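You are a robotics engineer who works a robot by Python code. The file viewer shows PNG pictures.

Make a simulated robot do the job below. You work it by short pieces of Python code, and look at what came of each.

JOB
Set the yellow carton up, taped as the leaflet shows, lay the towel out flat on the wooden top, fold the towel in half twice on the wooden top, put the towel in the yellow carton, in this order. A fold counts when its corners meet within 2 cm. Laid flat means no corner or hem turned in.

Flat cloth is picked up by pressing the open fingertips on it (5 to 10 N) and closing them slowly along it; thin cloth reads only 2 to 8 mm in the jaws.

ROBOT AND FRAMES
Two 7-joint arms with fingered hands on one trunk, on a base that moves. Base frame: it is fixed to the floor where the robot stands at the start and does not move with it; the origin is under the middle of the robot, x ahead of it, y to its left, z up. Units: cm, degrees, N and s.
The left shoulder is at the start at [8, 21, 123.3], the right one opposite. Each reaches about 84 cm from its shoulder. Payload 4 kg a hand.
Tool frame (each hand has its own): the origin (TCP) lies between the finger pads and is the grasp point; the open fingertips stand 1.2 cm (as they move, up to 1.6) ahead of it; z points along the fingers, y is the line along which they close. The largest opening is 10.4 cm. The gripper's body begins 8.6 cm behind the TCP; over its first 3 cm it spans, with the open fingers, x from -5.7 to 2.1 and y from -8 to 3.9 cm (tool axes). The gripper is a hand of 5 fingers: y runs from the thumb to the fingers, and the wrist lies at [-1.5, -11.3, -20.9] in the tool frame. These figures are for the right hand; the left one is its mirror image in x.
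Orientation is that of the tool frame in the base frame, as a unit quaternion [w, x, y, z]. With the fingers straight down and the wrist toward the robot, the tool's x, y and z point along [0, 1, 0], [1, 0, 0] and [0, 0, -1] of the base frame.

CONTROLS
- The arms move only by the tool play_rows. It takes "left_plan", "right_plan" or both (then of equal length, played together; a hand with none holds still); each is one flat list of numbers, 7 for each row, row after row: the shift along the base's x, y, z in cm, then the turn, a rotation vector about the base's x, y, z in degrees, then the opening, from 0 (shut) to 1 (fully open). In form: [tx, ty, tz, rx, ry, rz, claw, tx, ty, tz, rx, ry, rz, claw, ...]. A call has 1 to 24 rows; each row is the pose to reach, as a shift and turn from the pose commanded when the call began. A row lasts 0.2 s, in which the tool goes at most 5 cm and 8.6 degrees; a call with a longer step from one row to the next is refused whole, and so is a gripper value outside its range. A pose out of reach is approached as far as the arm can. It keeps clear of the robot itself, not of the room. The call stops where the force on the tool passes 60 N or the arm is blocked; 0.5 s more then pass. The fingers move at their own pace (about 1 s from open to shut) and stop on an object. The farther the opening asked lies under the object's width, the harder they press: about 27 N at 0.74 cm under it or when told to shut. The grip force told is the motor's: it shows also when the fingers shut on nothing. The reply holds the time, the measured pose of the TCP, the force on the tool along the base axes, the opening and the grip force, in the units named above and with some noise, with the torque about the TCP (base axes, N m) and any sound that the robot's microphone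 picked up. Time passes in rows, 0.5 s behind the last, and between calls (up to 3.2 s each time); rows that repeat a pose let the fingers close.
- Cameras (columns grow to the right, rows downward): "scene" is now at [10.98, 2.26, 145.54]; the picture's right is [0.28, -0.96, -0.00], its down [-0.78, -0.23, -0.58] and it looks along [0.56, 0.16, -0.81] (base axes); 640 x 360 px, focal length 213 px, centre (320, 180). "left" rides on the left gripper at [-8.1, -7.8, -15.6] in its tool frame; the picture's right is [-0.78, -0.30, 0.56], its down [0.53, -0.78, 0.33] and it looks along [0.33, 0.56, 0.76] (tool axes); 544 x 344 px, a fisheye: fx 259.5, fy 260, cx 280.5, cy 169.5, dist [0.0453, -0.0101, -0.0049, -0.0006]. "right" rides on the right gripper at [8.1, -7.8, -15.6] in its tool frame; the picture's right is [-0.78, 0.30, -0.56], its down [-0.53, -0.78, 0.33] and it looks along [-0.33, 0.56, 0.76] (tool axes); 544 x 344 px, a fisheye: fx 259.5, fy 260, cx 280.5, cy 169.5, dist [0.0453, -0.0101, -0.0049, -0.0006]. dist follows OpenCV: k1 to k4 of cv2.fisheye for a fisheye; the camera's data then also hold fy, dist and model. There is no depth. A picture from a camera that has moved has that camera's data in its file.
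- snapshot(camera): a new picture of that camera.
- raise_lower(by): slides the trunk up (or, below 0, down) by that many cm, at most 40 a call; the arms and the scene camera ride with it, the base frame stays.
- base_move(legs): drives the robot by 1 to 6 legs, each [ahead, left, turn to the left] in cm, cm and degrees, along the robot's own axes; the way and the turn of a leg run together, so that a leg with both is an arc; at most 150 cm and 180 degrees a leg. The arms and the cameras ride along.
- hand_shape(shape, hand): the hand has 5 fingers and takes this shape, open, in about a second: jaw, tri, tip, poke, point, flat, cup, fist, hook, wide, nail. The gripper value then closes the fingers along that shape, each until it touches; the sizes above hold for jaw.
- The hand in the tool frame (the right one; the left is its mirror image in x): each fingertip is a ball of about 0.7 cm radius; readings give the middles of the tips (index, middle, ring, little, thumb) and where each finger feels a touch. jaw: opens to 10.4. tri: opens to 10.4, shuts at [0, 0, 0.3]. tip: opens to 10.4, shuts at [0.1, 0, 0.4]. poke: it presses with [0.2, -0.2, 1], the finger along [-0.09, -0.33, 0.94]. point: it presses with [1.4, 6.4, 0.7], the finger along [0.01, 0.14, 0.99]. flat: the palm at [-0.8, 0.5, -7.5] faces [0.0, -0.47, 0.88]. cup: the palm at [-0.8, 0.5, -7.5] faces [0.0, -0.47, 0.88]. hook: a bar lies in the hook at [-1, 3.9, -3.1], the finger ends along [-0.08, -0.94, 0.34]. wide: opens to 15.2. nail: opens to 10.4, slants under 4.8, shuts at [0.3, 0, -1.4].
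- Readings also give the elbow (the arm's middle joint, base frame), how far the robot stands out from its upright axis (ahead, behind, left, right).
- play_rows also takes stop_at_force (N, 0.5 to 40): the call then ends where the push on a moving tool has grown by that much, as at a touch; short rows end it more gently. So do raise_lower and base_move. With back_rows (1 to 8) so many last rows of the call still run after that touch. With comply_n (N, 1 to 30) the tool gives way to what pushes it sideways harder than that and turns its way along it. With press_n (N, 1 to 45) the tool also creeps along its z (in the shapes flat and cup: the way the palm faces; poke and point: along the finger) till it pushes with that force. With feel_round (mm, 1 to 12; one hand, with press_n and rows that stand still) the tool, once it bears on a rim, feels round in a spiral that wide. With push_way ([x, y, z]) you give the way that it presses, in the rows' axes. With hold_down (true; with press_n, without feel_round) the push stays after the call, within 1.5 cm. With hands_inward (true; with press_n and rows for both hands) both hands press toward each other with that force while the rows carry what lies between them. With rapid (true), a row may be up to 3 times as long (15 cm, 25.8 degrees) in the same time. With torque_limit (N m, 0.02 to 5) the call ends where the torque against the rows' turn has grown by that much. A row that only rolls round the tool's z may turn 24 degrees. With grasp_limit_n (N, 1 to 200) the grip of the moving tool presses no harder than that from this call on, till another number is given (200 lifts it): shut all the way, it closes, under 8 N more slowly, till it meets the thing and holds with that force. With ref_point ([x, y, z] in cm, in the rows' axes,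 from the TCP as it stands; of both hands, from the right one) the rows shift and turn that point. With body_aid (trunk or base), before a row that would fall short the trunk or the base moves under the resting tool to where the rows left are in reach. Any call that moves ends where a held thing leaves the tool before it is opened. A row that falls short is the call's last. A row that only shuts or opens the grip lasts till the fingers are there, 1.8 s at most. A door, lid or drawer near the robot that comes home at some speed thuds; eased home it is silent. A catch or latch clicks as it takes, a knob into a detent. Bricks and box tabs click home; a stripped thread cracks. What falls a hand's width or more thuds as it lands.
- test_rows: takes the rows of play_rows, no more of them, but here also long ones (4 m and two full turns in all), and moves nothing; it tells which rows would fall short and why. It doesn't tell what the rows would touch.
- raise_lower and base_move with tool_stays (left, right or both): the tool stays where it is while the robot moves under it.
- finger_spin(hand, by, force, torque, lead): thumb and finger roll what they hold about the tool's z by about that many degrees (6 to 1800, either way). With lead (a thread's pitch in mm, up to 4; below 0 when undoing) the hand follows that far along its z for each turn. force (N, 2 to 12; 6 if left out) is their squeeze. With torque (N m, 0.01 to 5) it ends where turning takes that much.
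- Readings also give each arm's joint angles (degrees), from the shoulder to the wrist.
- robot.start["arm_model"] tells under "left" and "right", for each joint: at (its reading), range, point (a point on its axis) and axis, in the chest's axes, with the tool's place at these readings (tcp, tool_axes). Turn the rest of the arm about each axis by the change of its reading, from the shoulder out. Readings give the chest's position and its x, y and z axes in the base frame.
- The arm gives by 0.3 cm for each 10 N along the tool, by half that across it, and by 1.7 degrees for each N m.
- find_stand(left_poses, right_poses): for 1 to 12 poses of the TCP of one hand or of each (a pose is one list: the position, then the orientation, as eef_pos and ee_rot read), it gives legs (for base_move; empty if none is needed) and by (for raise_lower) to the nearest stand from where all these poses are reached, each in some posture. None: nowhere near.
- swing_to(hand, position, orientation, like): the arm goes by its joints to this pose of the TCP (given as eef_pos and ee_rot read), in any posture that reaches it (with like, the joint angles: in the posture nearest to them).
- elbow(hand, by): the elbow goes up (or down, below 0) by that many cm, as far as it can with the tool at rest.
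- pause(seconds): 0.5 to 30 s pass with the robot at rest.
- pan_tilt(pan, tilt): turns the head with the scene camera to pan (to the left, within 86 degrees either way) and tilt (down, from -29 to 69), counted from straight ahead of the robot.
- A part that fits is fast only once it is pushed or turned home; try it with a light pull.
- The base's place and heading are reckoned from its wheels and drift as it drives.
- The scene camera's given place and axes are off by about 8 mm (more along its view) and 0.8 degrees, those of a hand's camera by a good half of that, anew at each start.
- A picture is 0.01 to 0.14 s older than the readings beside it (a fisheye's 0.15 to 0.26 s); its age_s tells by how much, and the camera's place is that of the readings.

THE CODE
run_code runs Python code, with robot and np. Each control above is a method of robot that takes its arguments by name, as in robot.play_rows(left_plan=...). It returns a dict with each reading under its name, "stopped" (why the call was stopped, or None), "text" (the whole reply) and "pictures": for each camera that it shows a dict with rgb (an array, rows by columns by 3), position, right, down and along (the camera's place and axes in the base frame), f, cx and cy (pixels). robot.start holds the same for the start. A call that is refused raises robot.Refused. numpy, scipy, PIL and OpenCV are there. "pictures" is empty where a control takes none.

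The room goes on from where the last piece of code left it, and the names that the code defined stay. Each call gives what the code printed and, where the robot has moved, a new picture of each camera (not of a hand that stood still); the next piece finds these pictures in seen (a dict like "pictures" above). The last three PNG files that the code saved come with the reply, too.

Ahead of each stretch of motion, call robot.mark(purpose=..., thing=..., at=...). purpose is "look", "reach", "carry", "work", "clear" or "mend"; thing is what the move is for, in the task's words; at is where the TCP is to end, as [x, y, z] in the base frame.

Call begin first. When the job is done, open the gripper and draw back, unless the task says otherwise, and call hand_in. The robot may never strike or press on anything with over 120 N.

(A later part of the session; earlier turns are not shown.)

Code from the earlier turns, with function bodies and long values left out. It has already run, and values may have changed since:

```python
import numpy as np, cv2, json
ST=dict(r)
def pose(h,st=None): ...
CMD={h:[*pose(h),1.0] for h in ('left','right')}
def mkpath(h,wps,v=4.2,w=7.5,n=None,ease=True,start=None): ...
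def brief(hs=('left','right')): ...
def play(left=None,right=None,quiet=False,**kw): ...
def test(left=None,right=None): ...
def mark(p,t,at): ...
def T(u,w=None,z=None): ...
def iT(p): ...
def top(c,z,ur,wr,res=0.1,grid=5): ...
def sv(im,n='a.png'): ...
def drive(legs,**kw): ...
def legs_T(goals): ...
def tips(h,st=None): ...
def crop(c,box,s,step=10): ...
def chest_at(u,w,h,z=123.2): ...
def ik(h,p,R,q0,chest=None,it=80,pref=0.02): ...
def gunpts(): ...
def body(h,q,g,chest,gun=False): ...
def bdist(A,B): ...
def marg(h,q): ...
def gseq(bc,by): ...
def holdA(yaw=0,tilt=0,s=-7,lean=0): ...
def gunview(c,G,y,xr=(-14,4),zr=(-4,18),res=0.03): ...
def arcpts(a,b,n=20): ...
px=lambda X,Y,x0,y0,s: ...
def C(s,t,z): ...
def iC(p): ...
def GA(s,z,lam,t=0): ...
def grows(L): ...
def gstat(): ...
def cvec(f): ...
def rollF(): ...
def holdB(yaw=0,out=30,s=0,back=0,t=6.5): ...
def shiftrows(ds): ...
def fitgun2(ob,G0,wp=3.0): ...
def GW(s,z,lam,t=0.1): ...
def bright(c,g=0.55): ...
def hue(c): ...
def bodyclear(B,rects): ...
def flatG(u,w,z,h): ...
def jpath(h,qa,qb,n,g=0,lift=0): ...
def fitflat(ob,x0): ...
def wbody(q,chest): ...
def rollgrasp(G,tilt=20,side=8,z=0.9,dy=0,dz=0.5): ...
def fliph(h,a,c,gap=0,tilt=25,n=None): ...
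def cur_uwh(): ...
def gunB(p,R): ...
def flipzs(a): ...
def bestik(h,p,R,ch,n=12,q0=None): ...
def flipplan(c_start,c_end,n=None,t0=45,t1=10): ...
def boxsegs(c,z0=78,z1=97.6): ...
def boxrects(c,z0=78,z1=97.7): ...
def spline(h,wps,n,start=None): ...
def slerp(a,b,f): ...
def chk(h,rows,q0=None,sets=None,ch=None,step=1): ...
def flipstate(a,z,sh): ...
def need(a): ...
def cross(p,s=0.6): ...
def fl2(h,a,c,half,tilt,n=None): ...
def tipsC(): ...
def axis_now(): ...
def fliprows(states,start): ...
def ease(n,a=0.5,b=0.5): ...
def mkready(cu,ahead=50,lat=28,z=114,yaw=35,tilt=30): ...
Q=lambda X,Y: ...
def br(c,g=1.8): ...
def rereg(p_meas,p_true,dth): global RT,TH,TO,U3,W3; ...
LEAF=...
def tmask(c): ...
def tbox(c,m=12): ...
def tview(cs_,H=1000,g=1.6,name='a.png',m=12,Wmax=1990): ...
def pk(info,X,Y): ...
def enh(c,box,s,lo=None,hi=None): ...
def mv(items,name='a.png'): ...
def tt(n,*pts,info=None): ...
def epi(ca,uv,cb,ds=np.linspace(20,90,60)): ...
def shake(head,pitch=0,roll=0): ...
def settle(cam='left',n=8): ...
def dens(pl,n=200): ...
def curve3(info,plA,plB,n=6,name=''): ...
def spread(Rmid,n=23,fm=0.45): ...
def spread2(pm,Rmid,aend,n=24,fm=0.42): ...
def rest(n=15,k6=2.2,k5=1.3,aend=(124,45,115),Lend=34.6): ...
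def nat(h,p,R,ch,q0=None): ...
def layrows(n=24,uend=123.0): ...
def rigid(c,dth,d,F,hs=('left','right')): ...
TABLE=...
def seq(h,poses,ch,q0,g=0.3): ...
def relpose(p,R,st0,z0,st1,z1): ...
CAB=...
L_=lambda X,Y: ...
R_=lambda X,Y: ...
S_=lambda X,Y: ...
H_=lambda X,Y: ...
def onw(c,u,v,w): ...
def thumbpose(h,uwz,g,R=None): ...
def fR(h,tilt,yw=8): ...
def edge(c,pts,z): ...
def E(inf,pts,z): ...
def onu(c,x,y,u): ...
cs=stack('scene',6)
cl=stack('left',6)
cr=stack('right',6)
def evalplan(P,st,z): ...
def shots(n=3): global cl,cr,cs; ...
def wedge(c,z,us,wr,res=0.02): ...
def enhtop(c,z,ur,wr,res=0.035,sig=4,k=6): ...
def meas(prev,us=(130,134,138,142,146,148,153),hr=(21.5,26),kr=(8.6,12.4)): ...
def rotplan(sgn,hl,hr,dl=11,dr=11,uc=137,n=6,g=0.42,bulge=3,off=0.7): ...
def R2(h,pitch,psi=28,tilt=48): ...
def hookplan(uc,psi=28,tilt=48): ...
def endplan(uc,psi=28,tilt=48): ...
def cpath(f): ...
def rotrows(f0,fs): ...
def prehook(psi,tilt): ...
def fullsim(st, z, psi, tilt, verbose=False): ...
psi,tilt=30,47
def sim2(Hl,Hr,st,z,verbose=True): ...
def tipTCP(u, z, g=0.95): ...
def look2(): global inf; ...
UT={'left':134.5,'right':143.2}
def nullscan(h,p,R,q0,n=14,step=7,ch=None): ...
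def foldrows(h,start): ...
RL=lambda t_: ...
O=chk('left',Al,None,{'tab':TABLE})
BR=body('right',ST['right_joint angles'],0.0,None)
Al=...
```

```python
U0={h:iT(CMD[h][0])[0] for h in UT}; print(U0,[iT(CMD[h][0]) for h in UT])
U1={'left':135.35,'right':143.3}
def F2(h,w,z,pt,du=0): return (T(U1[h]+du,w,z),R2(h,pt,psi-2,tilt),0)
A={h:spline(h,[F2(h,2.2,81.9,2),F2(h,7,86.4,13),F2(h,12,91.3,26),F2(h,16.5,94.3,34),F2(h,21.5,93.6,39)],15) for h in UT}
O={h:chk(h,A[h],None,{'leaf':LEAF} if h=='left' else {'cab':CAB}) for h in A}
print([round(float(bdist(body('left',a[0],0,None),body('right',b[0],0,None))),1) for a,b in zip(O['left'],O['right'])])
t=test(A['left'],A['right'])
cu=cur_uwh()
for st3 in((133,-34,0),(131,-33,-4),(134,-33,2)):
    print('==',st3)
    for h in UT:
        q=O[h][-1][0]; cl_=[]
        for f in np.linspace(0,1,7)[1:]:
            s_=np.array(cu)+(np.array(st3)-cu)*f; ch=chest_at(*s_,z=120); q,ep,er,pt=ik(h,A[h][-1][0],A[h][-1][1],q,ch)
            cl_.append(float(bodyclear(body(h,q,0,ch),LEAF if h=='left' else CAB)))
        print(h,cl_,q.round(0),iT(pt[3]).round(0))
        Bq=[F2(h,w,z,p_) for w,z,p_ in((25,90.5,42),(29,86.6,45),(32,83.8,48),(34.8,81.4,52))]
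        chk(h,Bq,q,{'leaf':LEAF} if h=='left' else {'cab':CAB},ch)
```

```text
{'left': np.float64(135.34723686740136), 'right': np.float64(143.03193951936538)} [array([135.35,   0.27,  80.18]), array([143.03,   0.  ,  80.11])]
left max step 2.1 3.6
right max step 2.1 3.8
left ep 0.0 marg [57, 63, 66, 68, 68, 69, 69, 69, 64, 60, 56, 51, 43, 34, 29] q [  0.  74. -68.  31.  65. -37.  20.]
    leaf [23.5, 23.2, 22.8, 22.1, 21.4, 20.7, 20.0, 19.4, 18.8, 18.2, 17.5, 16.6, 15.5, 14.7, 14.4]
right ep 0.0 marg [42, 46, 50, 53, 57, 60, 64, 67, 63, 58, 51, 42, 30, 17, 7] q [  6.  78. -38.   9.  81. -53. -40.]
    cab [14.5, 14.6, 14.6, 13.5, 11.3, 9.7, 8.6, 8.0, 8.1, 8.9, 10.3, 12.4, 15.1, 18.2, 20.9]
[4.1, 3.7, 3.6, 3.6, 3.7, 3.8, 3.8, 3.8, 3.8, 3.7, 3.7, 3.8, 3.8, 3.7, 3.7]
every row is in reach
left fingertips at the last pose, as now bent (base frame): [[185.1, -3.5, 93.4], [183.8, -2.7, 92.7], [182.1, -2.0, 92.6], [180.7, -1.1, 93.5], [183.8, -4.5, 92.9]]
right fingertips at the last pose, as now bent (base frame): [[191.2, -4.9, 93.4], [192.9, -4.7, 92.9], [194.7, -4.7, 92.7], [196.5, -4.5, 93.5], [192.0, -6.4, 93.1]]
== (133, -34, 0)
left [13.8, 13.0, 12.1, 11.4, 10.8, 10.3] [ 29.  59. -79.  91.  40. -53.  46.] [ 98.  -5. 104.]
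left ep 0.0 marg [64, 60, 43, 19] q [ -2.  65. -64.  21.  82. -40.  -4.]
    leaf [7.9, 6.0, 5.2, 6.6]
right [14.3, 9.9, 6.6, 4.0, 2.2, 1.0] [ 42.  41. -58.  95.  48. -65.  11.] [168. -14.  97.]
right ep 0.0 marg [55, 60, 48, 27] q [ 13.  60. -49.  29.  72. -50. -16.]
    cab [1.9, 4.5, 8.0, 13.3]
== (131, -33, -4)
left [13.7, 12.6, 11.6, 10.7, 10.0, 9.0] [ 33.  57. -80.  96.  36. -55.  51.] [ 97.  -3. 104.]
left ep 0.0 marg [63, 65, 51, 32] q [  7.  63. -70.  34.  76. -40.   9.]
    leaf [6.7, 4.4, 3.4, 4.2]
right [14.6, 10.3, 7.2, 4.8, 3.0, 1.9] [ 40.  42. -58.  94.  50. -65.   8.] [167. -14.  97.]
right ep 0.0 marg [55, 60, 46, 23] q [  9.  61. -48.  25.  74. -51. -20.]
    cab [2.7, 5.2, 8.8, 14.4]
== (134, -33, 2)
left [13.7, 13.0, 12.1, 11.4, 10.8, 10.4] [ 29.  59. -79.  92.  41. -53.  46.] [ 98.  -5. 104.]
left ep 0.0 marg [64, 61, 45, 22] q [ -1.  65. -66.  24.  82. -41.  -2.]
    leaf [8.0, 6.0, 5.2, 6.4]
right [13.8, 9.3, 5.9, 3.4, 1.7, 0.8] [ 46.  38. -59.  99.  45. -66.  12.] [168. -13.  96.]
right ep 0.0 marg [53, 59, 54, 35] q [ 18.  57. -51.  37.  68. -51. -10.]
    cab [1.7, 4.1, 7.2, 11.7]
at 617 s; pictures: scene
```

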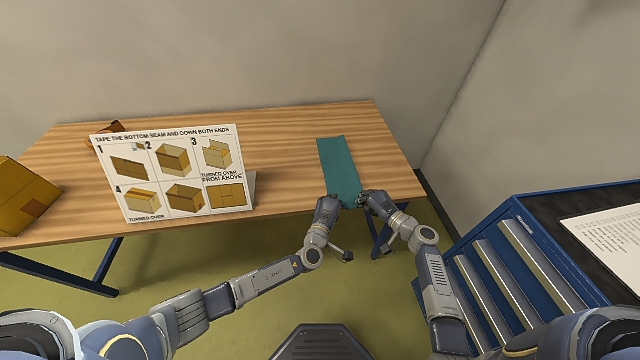

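```python
A={h:spline(h,[F2(h,2.2,81.9,2),F2(h,7,86.4,13),F2(h,12,91.3,26),F2(h,16.3,94.3,34),F2(h,20.3,94.3,38)],16) for h in UT}
mark('work','towel',A['right'][-1][0])
r=play(A['left'],A['right'])
shots(4)
inf=mv([(br(cl,1.4),(180,60,480,344),3.2),(br(cr,1.4),(80,60,380,344),3.2)],'a.png')
sv(crop(br(cs,1.3),(285,100,405,215),9),'b.png')
```

```text
left max step 1.8 3.2
right max step 1.8 3.4
  > left joints allow a turn about the tool's z of: [10.0, -60.0]
  > right joints allow a turn about the tool's z of: [80.0, -10.0]
  > stops so far: 2, the hardest at 90 N
left p [184.05  -4.74  94.38] err [-0.03  0.03  0.08] rerr 0.2 F [0.1, 0.2, -1.6] w 0.0 gf 9.9 q [5.4, 76.4, -78.6, 40.9, 64.8, -35.6, 31.3]
right p [192.    -6.46  94.35] err [ 0.13 -0.09  0.05] rerr 0.1 F [-0.6, -0.8, -0.2] w 0.01 gf 10.3 q [15.8, 73.7, -56.8, 27.9, 90.7, -51.1, -29.2]
at 621 s; pictures: scene, right, left, a.png, b.png
```

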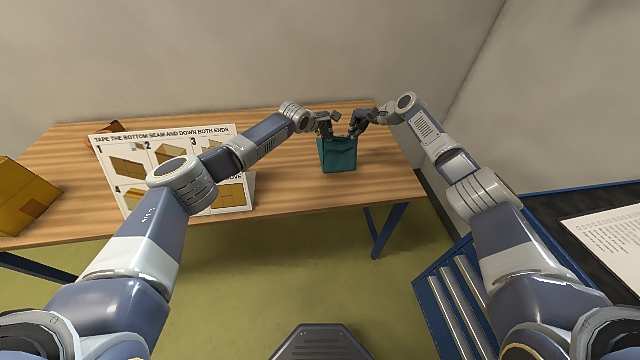

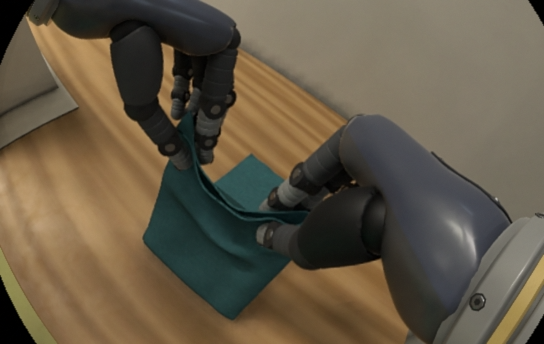

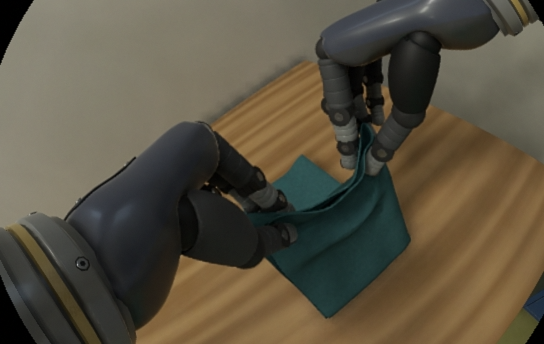

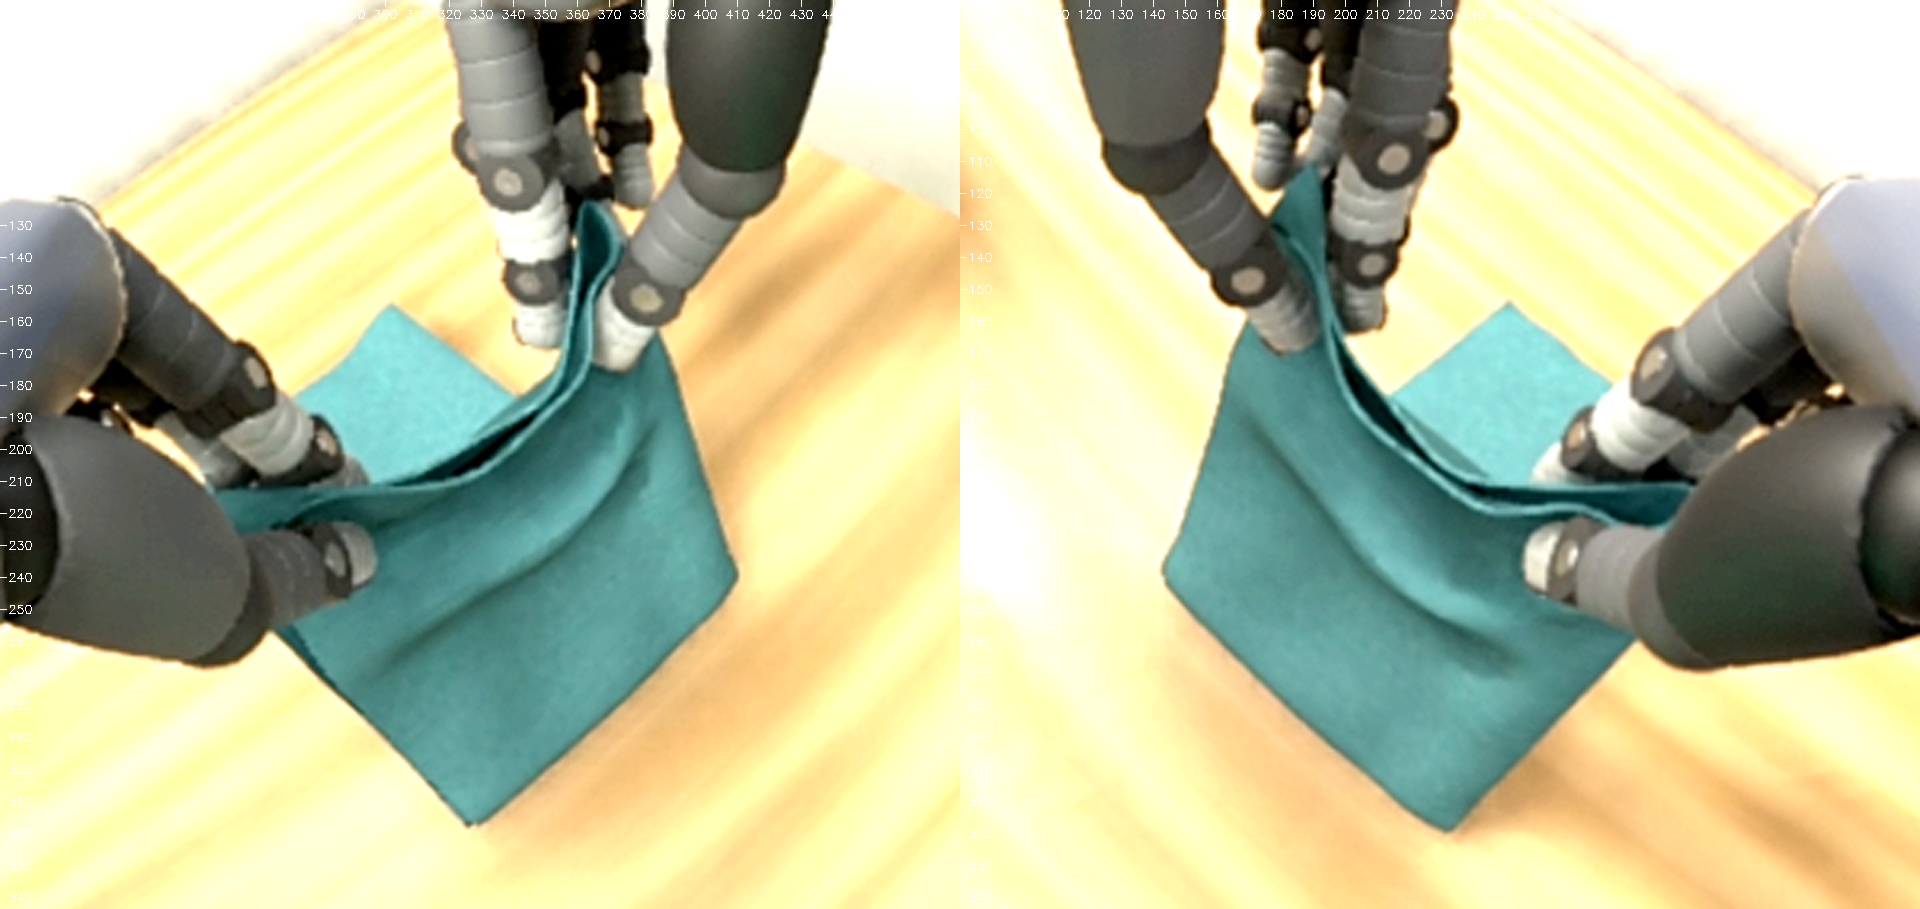

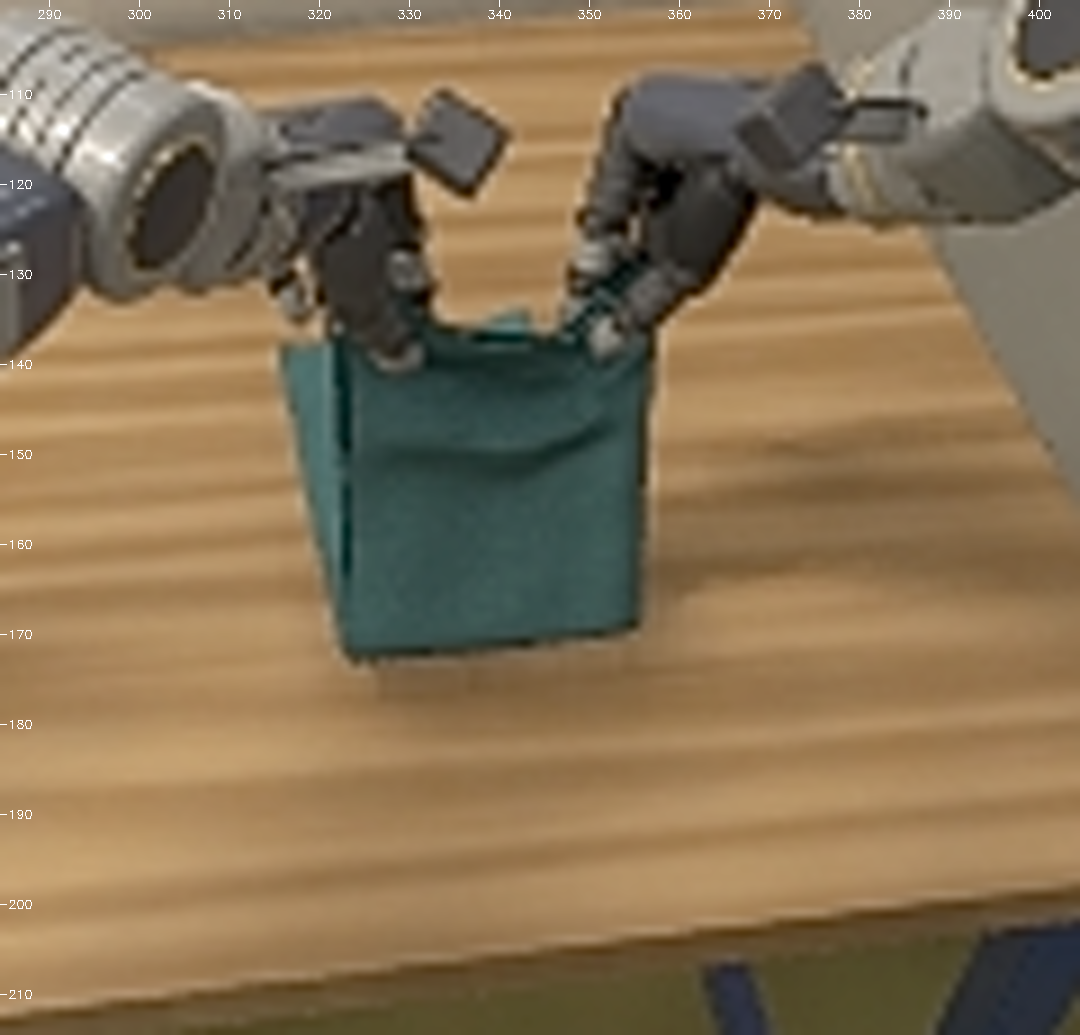

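```python
print('far L',E(inf,[(1510,302)],78.5),'far R',E(inf,[(390,305)],79.9),'bend',E(inf,[(472,826),(738,575),(1163,570),(1450,832)],79.2))
st3=(132,-33.3,-1)
mark('work','towel',CMD['right'][0])
r=drive(legs_T([st3]),tool_stays='both')
print(cur_uwh(),ST['chest position'][2],iT(pose('left')[0]),iT(pose('right')[0]),iT(ST['left_elbow']),iT(ST['right_elbow']),ST['stands out']); brief()
shots(4)
inf=mv([(br(cl,1.4),(180,60,480,344),3.2),(br(cr,1.4),(80,60,380,344),3.2)],'a.png')
sv(top(br(cs,1.3),78.4,(100,172),(-4,46),0.05,5),'c.png')
```

```text
far L [[132.4, 39.0]] far R [[145.6, 39.1]] bend [[132.8, 16.8], [146.2, 17.0], [132.3, 16.4], [146.3, 16.4]]
  > stops so far: 2, the hardest at 90 N
None [169.63, -56.1, 76.9] [131.52 -32.89   0.  ]
[131.52 -32.89  -1.5 ] 119.91 [135.59  20.32  94.37] [143.65  19.92  94.27] [ 95.23  -1.68 108.13] [174.27 -13.84 102.25] [57.9, 27.0, 44.1, 49.8]
left p [184.32  -4.8   94.37] err [0. 0. 0.] rerr 0.0 F [0.4, -0.5, -0.4] w 0.0 gf 9.6 q [31.9, 67.2, -88.8, 98.3, 37.5, -50.9, 61.2]
right p [192.13  -6.81  94.27] err [0. 0. 0.] rerr 0.0 F [-0.6, 0.5, 0.3] w 0.01 gf 9.6 q [55.3, 54.6, -79.4, 102.2, 55.1, -54.1, 22.9]
at 626 s; pictures: scene, a.png, c.png
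```

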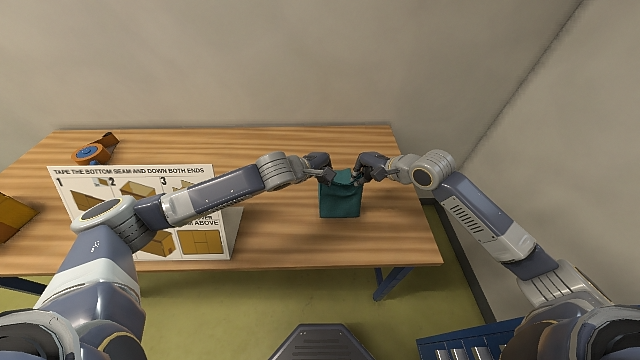

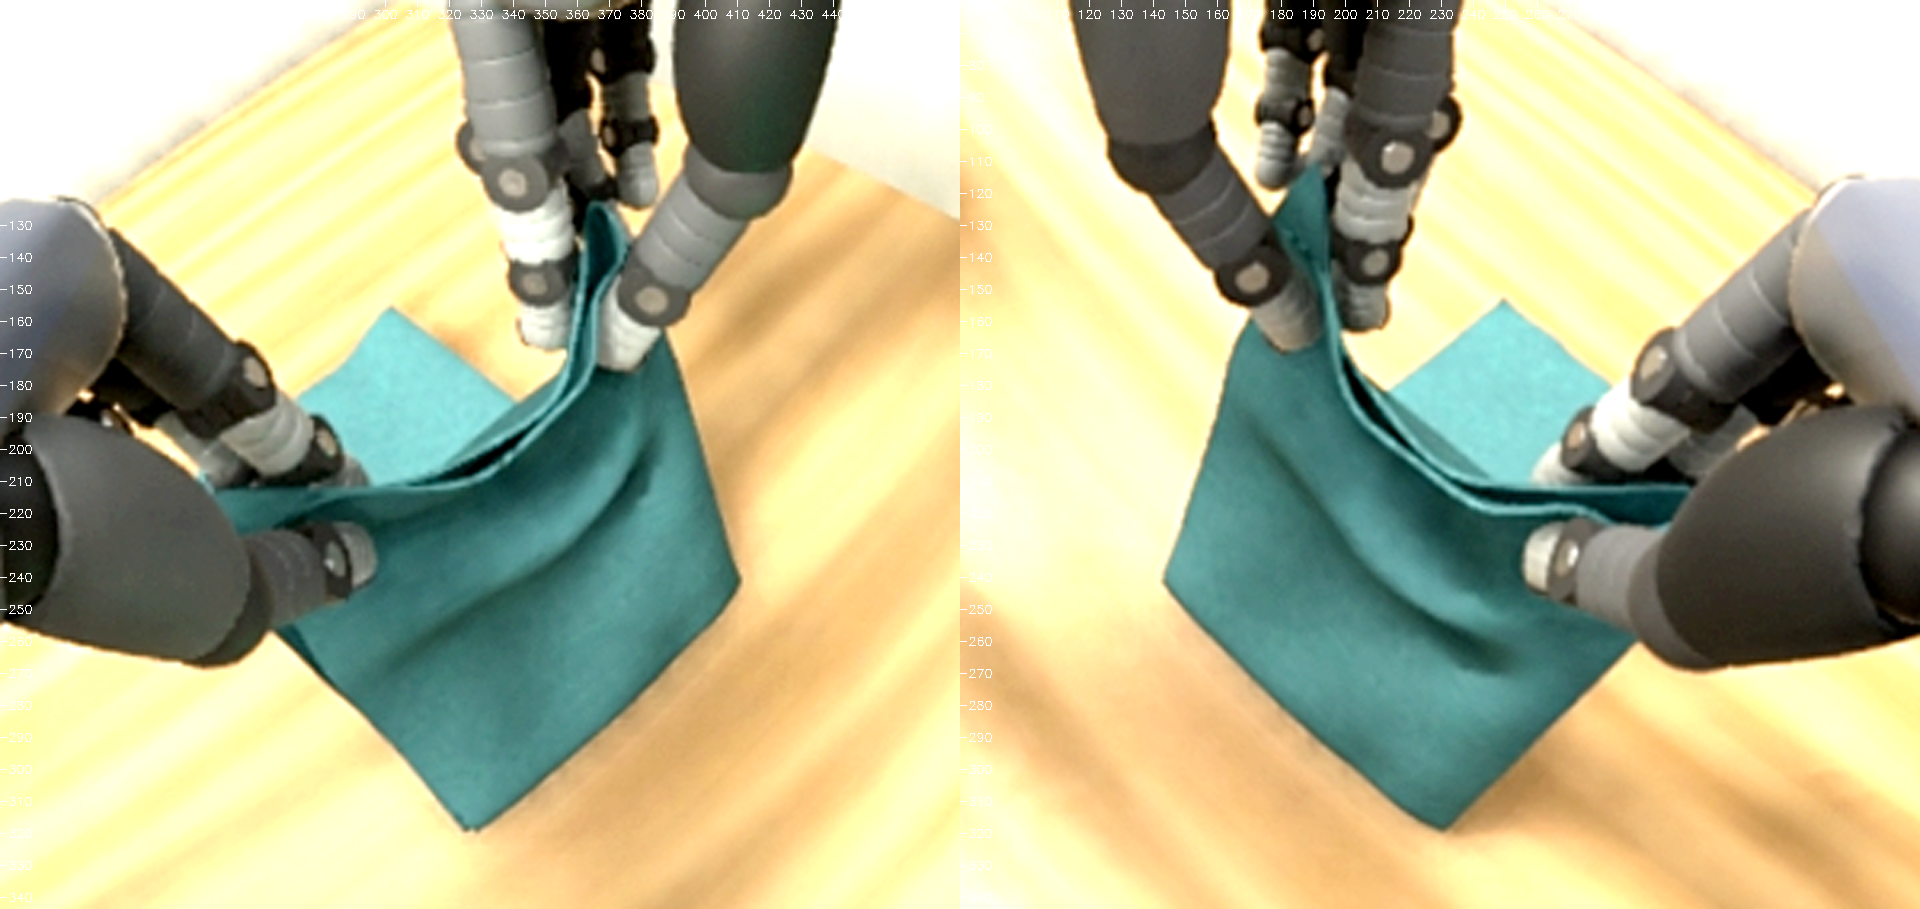

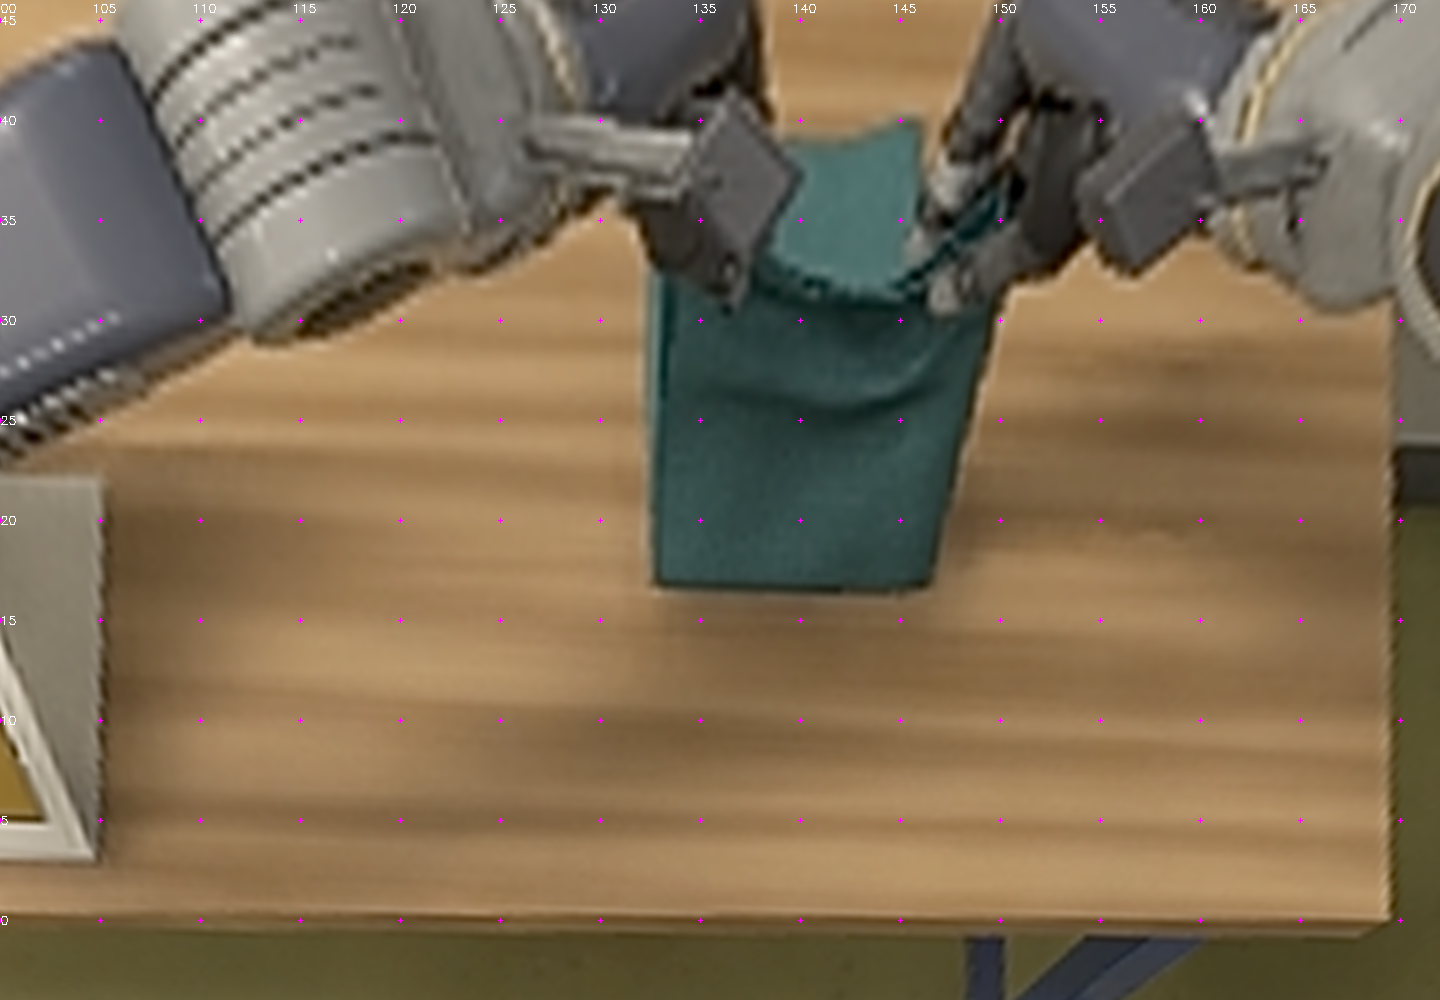

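```python
print('far L',E(inf,[(1504,300)],78.5),'far R',E(inf,[(390,308)],79.9),'bend',E(inf,[(472,830),(740,580),(1163,580),(1445,831)],79.2))
CAB2=[(np.array([178.4,-15.5,97.3]),np.array([50.,0,0]),np.array([0,-70.,0])),(np.array([178.4,-15.5,0]),np.array([0,0,97.3]),np.array([0,-70.,0])),(np.array([175.5,-17.5,0]),np.array([0,0,91.5]),np.array([0,-70.,0]))]
U1={'left':135.4,'right':143.5}
A={h:spline(h,[F2(h,23.2,93.3,40),F2(h,26.5,90.2,43),F2(h,29.8,86.6,46)],9) for h in UT}
O={h:chk(h,A[h],None,{'leaf':LEAF} if h=='left' else {'cab':CAB2}) for h in A}
print(bodyclear(body('right',ST['right_joint angles'],0,None),CAB2),[iT(x[3][3]).round(0).tolist() for x in O['right']])
t=test(A['left'],A['right'])
```

```text
far L [[132.3, 38.9]] far R [[145.5, 38.8]] bend [[132.8, 16.6], [146.2, 16.7], [132.7, 16.1], [146.3, 16.2]]
left max step 1.6 1.1
right max step 1.7 1.1
left ep 0.0 marg [51, 56, 57, 57, 58, 59, 59, 60, 60] q [ 19.  64. -82.  63.  60. -40.  34.]
    leaf [9.8, 8.9, 8.0, 7.2, 6.5, 5.8, 5.2, 4.7, 4.5]
right ep 0.0 marg [48, 52, 57, 61, 64, 65, 66, 65, 63] q [ 34.  57. -71.  65.  69. -48.   5.]
    cab [0.6, 1.7, 2.7, 3.6, 4.4, 5.4, 6.4, 7.3, 7.8]
0.0 [[174.0, -13.0, 102.0], [174.0, -12.0, 103.0], [173.0, -11.0, 103.0], [172.0, -10.0, 103.0], [172.0, -9.0, 103.0], [171.0, -8.0, 103.0], [170.0, -7.0, 103.0], [170.0, -7.0, 103.0], [169.0, -6.0, 103.0]]
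every row is in reach
left fingertips at the last pose, as now bent (base frame): [[186.9, 4.4, 86.4], [185.6, 5.3, 85.7], [183.9, 5.9, 85.5], [182.4, 6.8, 86.2], [185.6, 3.4, 86.1]]
right fingertips at the last pose, as now bent (base frame): [[193.2, 3.3, 86.6], [194.7, 3.4, 85.9], [196.5, 3.4, 85.7], [198.3, 3.7, 86.4], [193.9, 1.8, 86.2]]
at 626 s; pictures: scene
```

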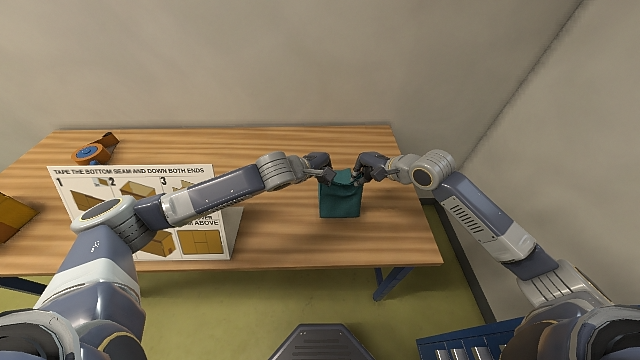

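```python
mark('work','towel',A['right'][-1][0])
r=play(A['left'],A['right'])
print(iT(ST['left_elbow']),iT(ST['right_elbow']))
shots(4)
inf=mv([(br(cl,1.4),(180,60,480,344),3.2),(br(cr,1.4),(80,60,380,344),3.2)],'a.png')
sv(np.hstack([top(br(c,1.3),78.6,(126,152),(12,44),0.04,5) for c in (cs,cl,cr)]),'c.png')
```

```text
> left joints allow a turn about the tool's z of: [10.0, -100.0]
  > right joints allow a turn about the tool's z of: [120.0, -60.0]
  > stops so far: 2, the hardest at 90 N
left p [186.21   4.58  86.47] err [ 0.17  0.05 -0.13] rerr 0.5 F [0.2, 0.7, -0.8] w 0.0 gf 10.1 q [20.1, 67.6, -88.3, 64.5, 62.3, -36.6, 37.6]
right p [193.98   3.08  86.72] err [0.01 0.18 0.12] rerr 0.2 F [0.3, -0.4, -0.2] w 0.01 gf 9.5 q [35.3, 58.6, -73.6, 66.3, 70.7, -47.3, 5.8]
[100.37   0.93 108.13] [169.71  -6.16 103.76]
at 628 s; pictures: scene, right, left, a.png, c.png
```

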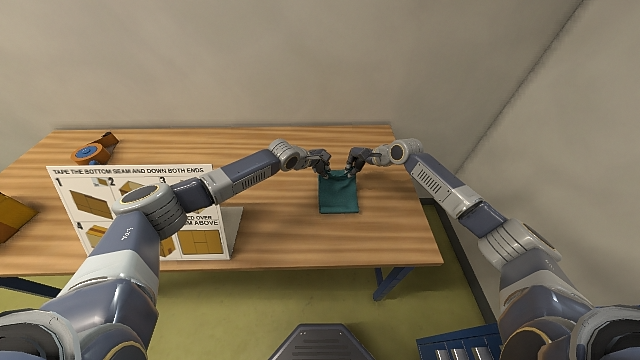

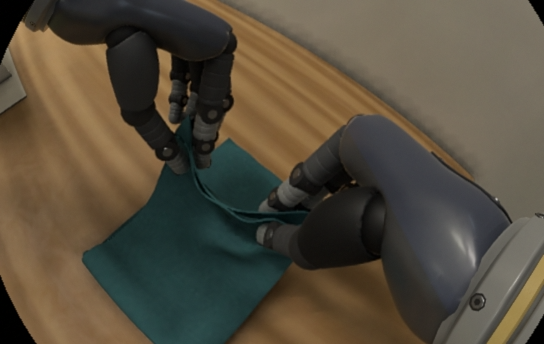

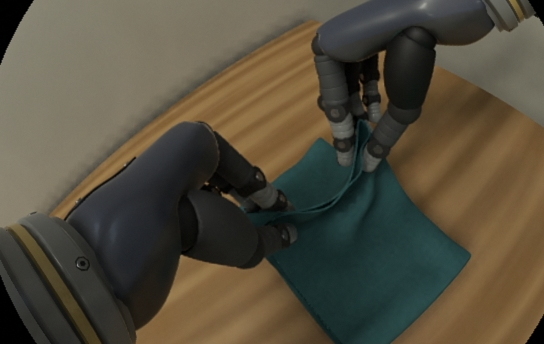

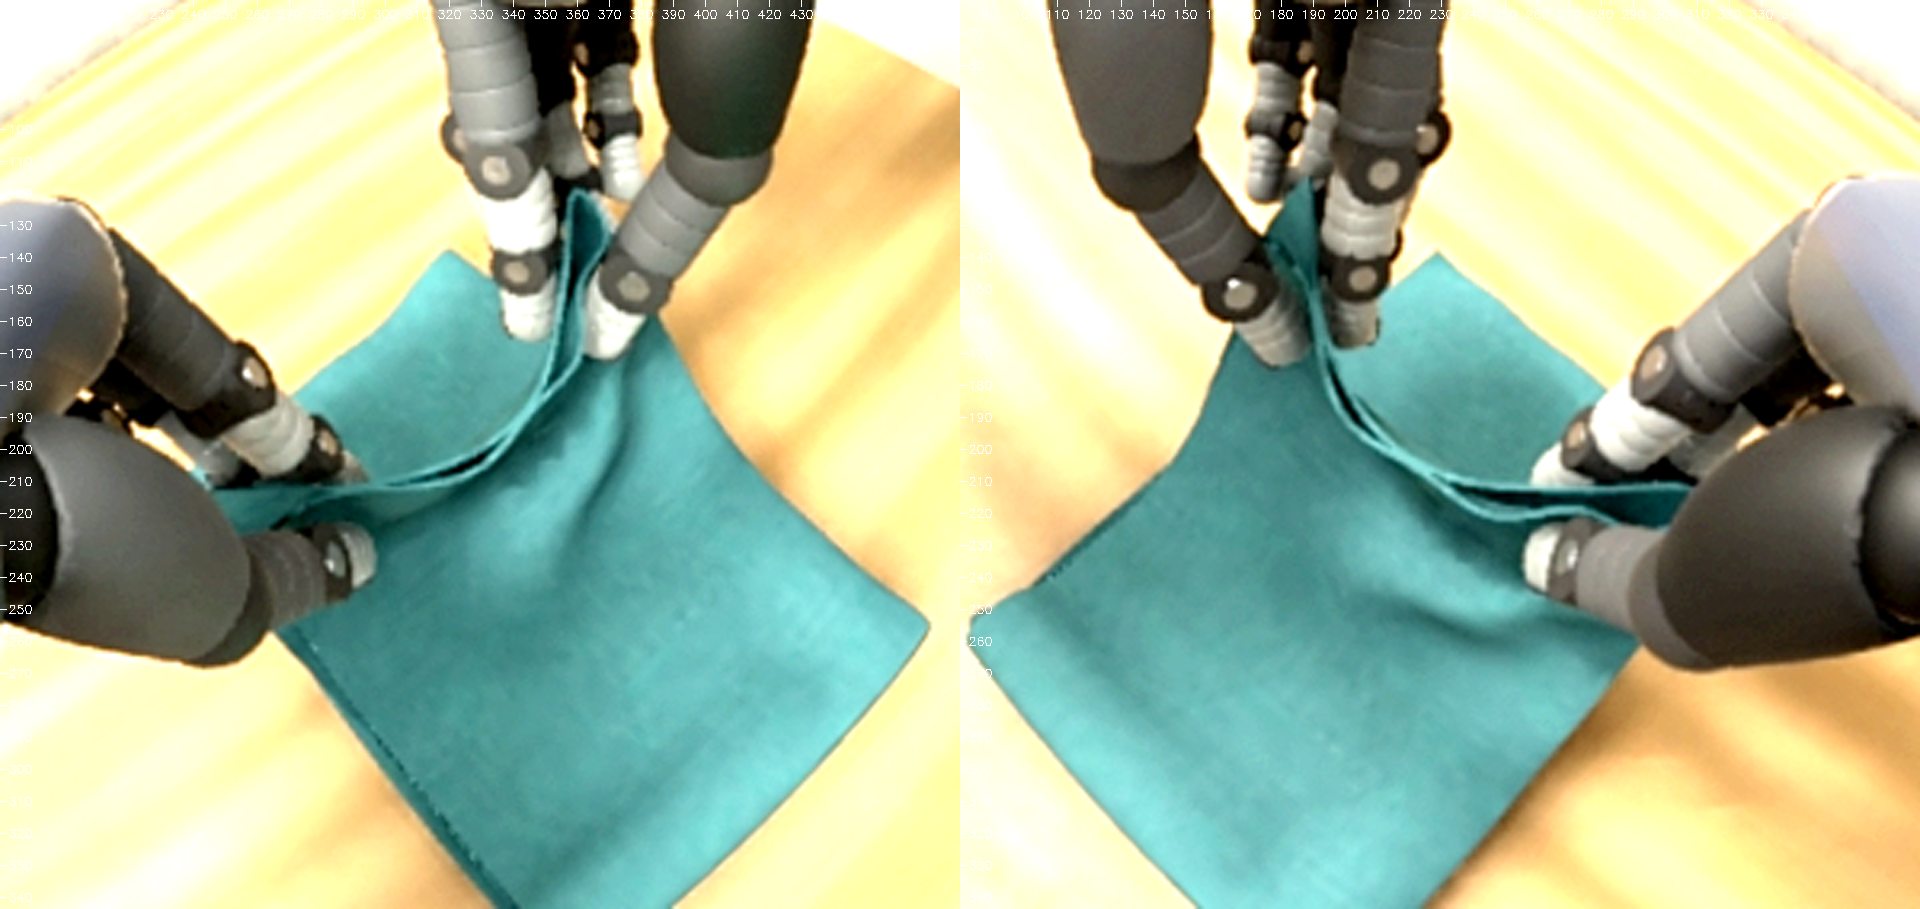

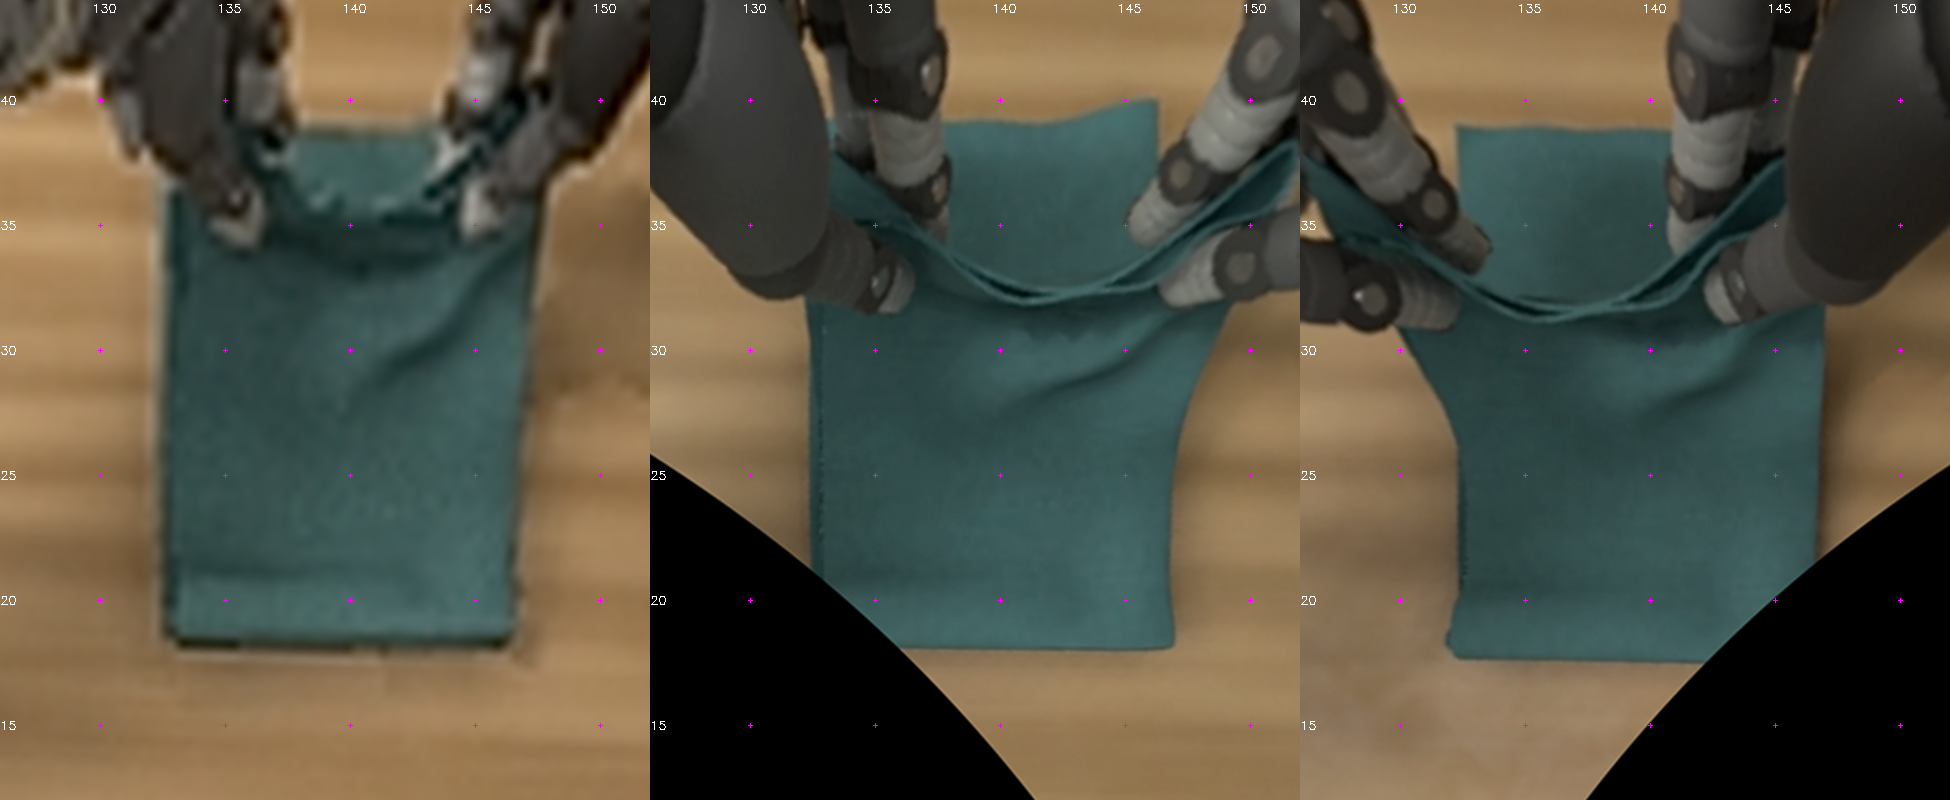

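```python
U1={'left':134.8,'right':143.3}
A={h:mkpath(h,[F2(h,31.6,86.1,48)],n=5) for h in UT}
mark('work','towel',A['right'][-1][0])
r=play(A['left'],A['right'])
shots(4)
inf=mv([(br(cl,1.4),(180,60,500,344),3.0),(br(cr,1.4),(60,60,380,344),3.0)],'a.png')
sv(np.hstack([top(br(c,1.3),78.6,(126,152),(12,44),0.04,5) for c in (cs,cl,cr)]),'c.png')
def wid():
    print('crease',wedge(cs,79.2,[135,139,143],(16,21)),wedge(cl,79.2,[139,143],(16.5,21)),wedge(cr,79.2,[135,138],(16.5,21)),'far',wedge(cs,78.6,[140],(37.5,41)),wedge(cl,78.6,[140],(37.5,41)),wedge(cr,78.6,[138],(37.5,41)))
wid()
```

```text
> left joints allow a turn about the tool's z of: [60.0, -90.0]
  > right joints allow a turn about the tool's z of: [110.0, -50.0]
  > stops so far: 2, the hardest at 90 N
left p [185.86   6.51  86.11] err [0.05 0.1  0.01] rerr 0.3 F [2.2, -0.3, 0.0] w 0.0 gf 10.3 q [17.2, 68.1, -85.7, 56.7, 70.7, -37.8, 28.3]
right p [194.16   4.8   86.09] err [ 0.02  0.1  -0.01] rerr 0.2 F [-2.6, -0.8, 0.3] w 0.01 gf 9.6 q [30.2, 60.5, -71.3, 58.1, 74.5, -48.3, 2.3]
crease [18.06 17.96 17.88] [18.48 18.62] [17.92 17.93] far [38.75] [39.03] [38.63]
at 629 s; pictures: scene, right, left, a.png, c.png
```

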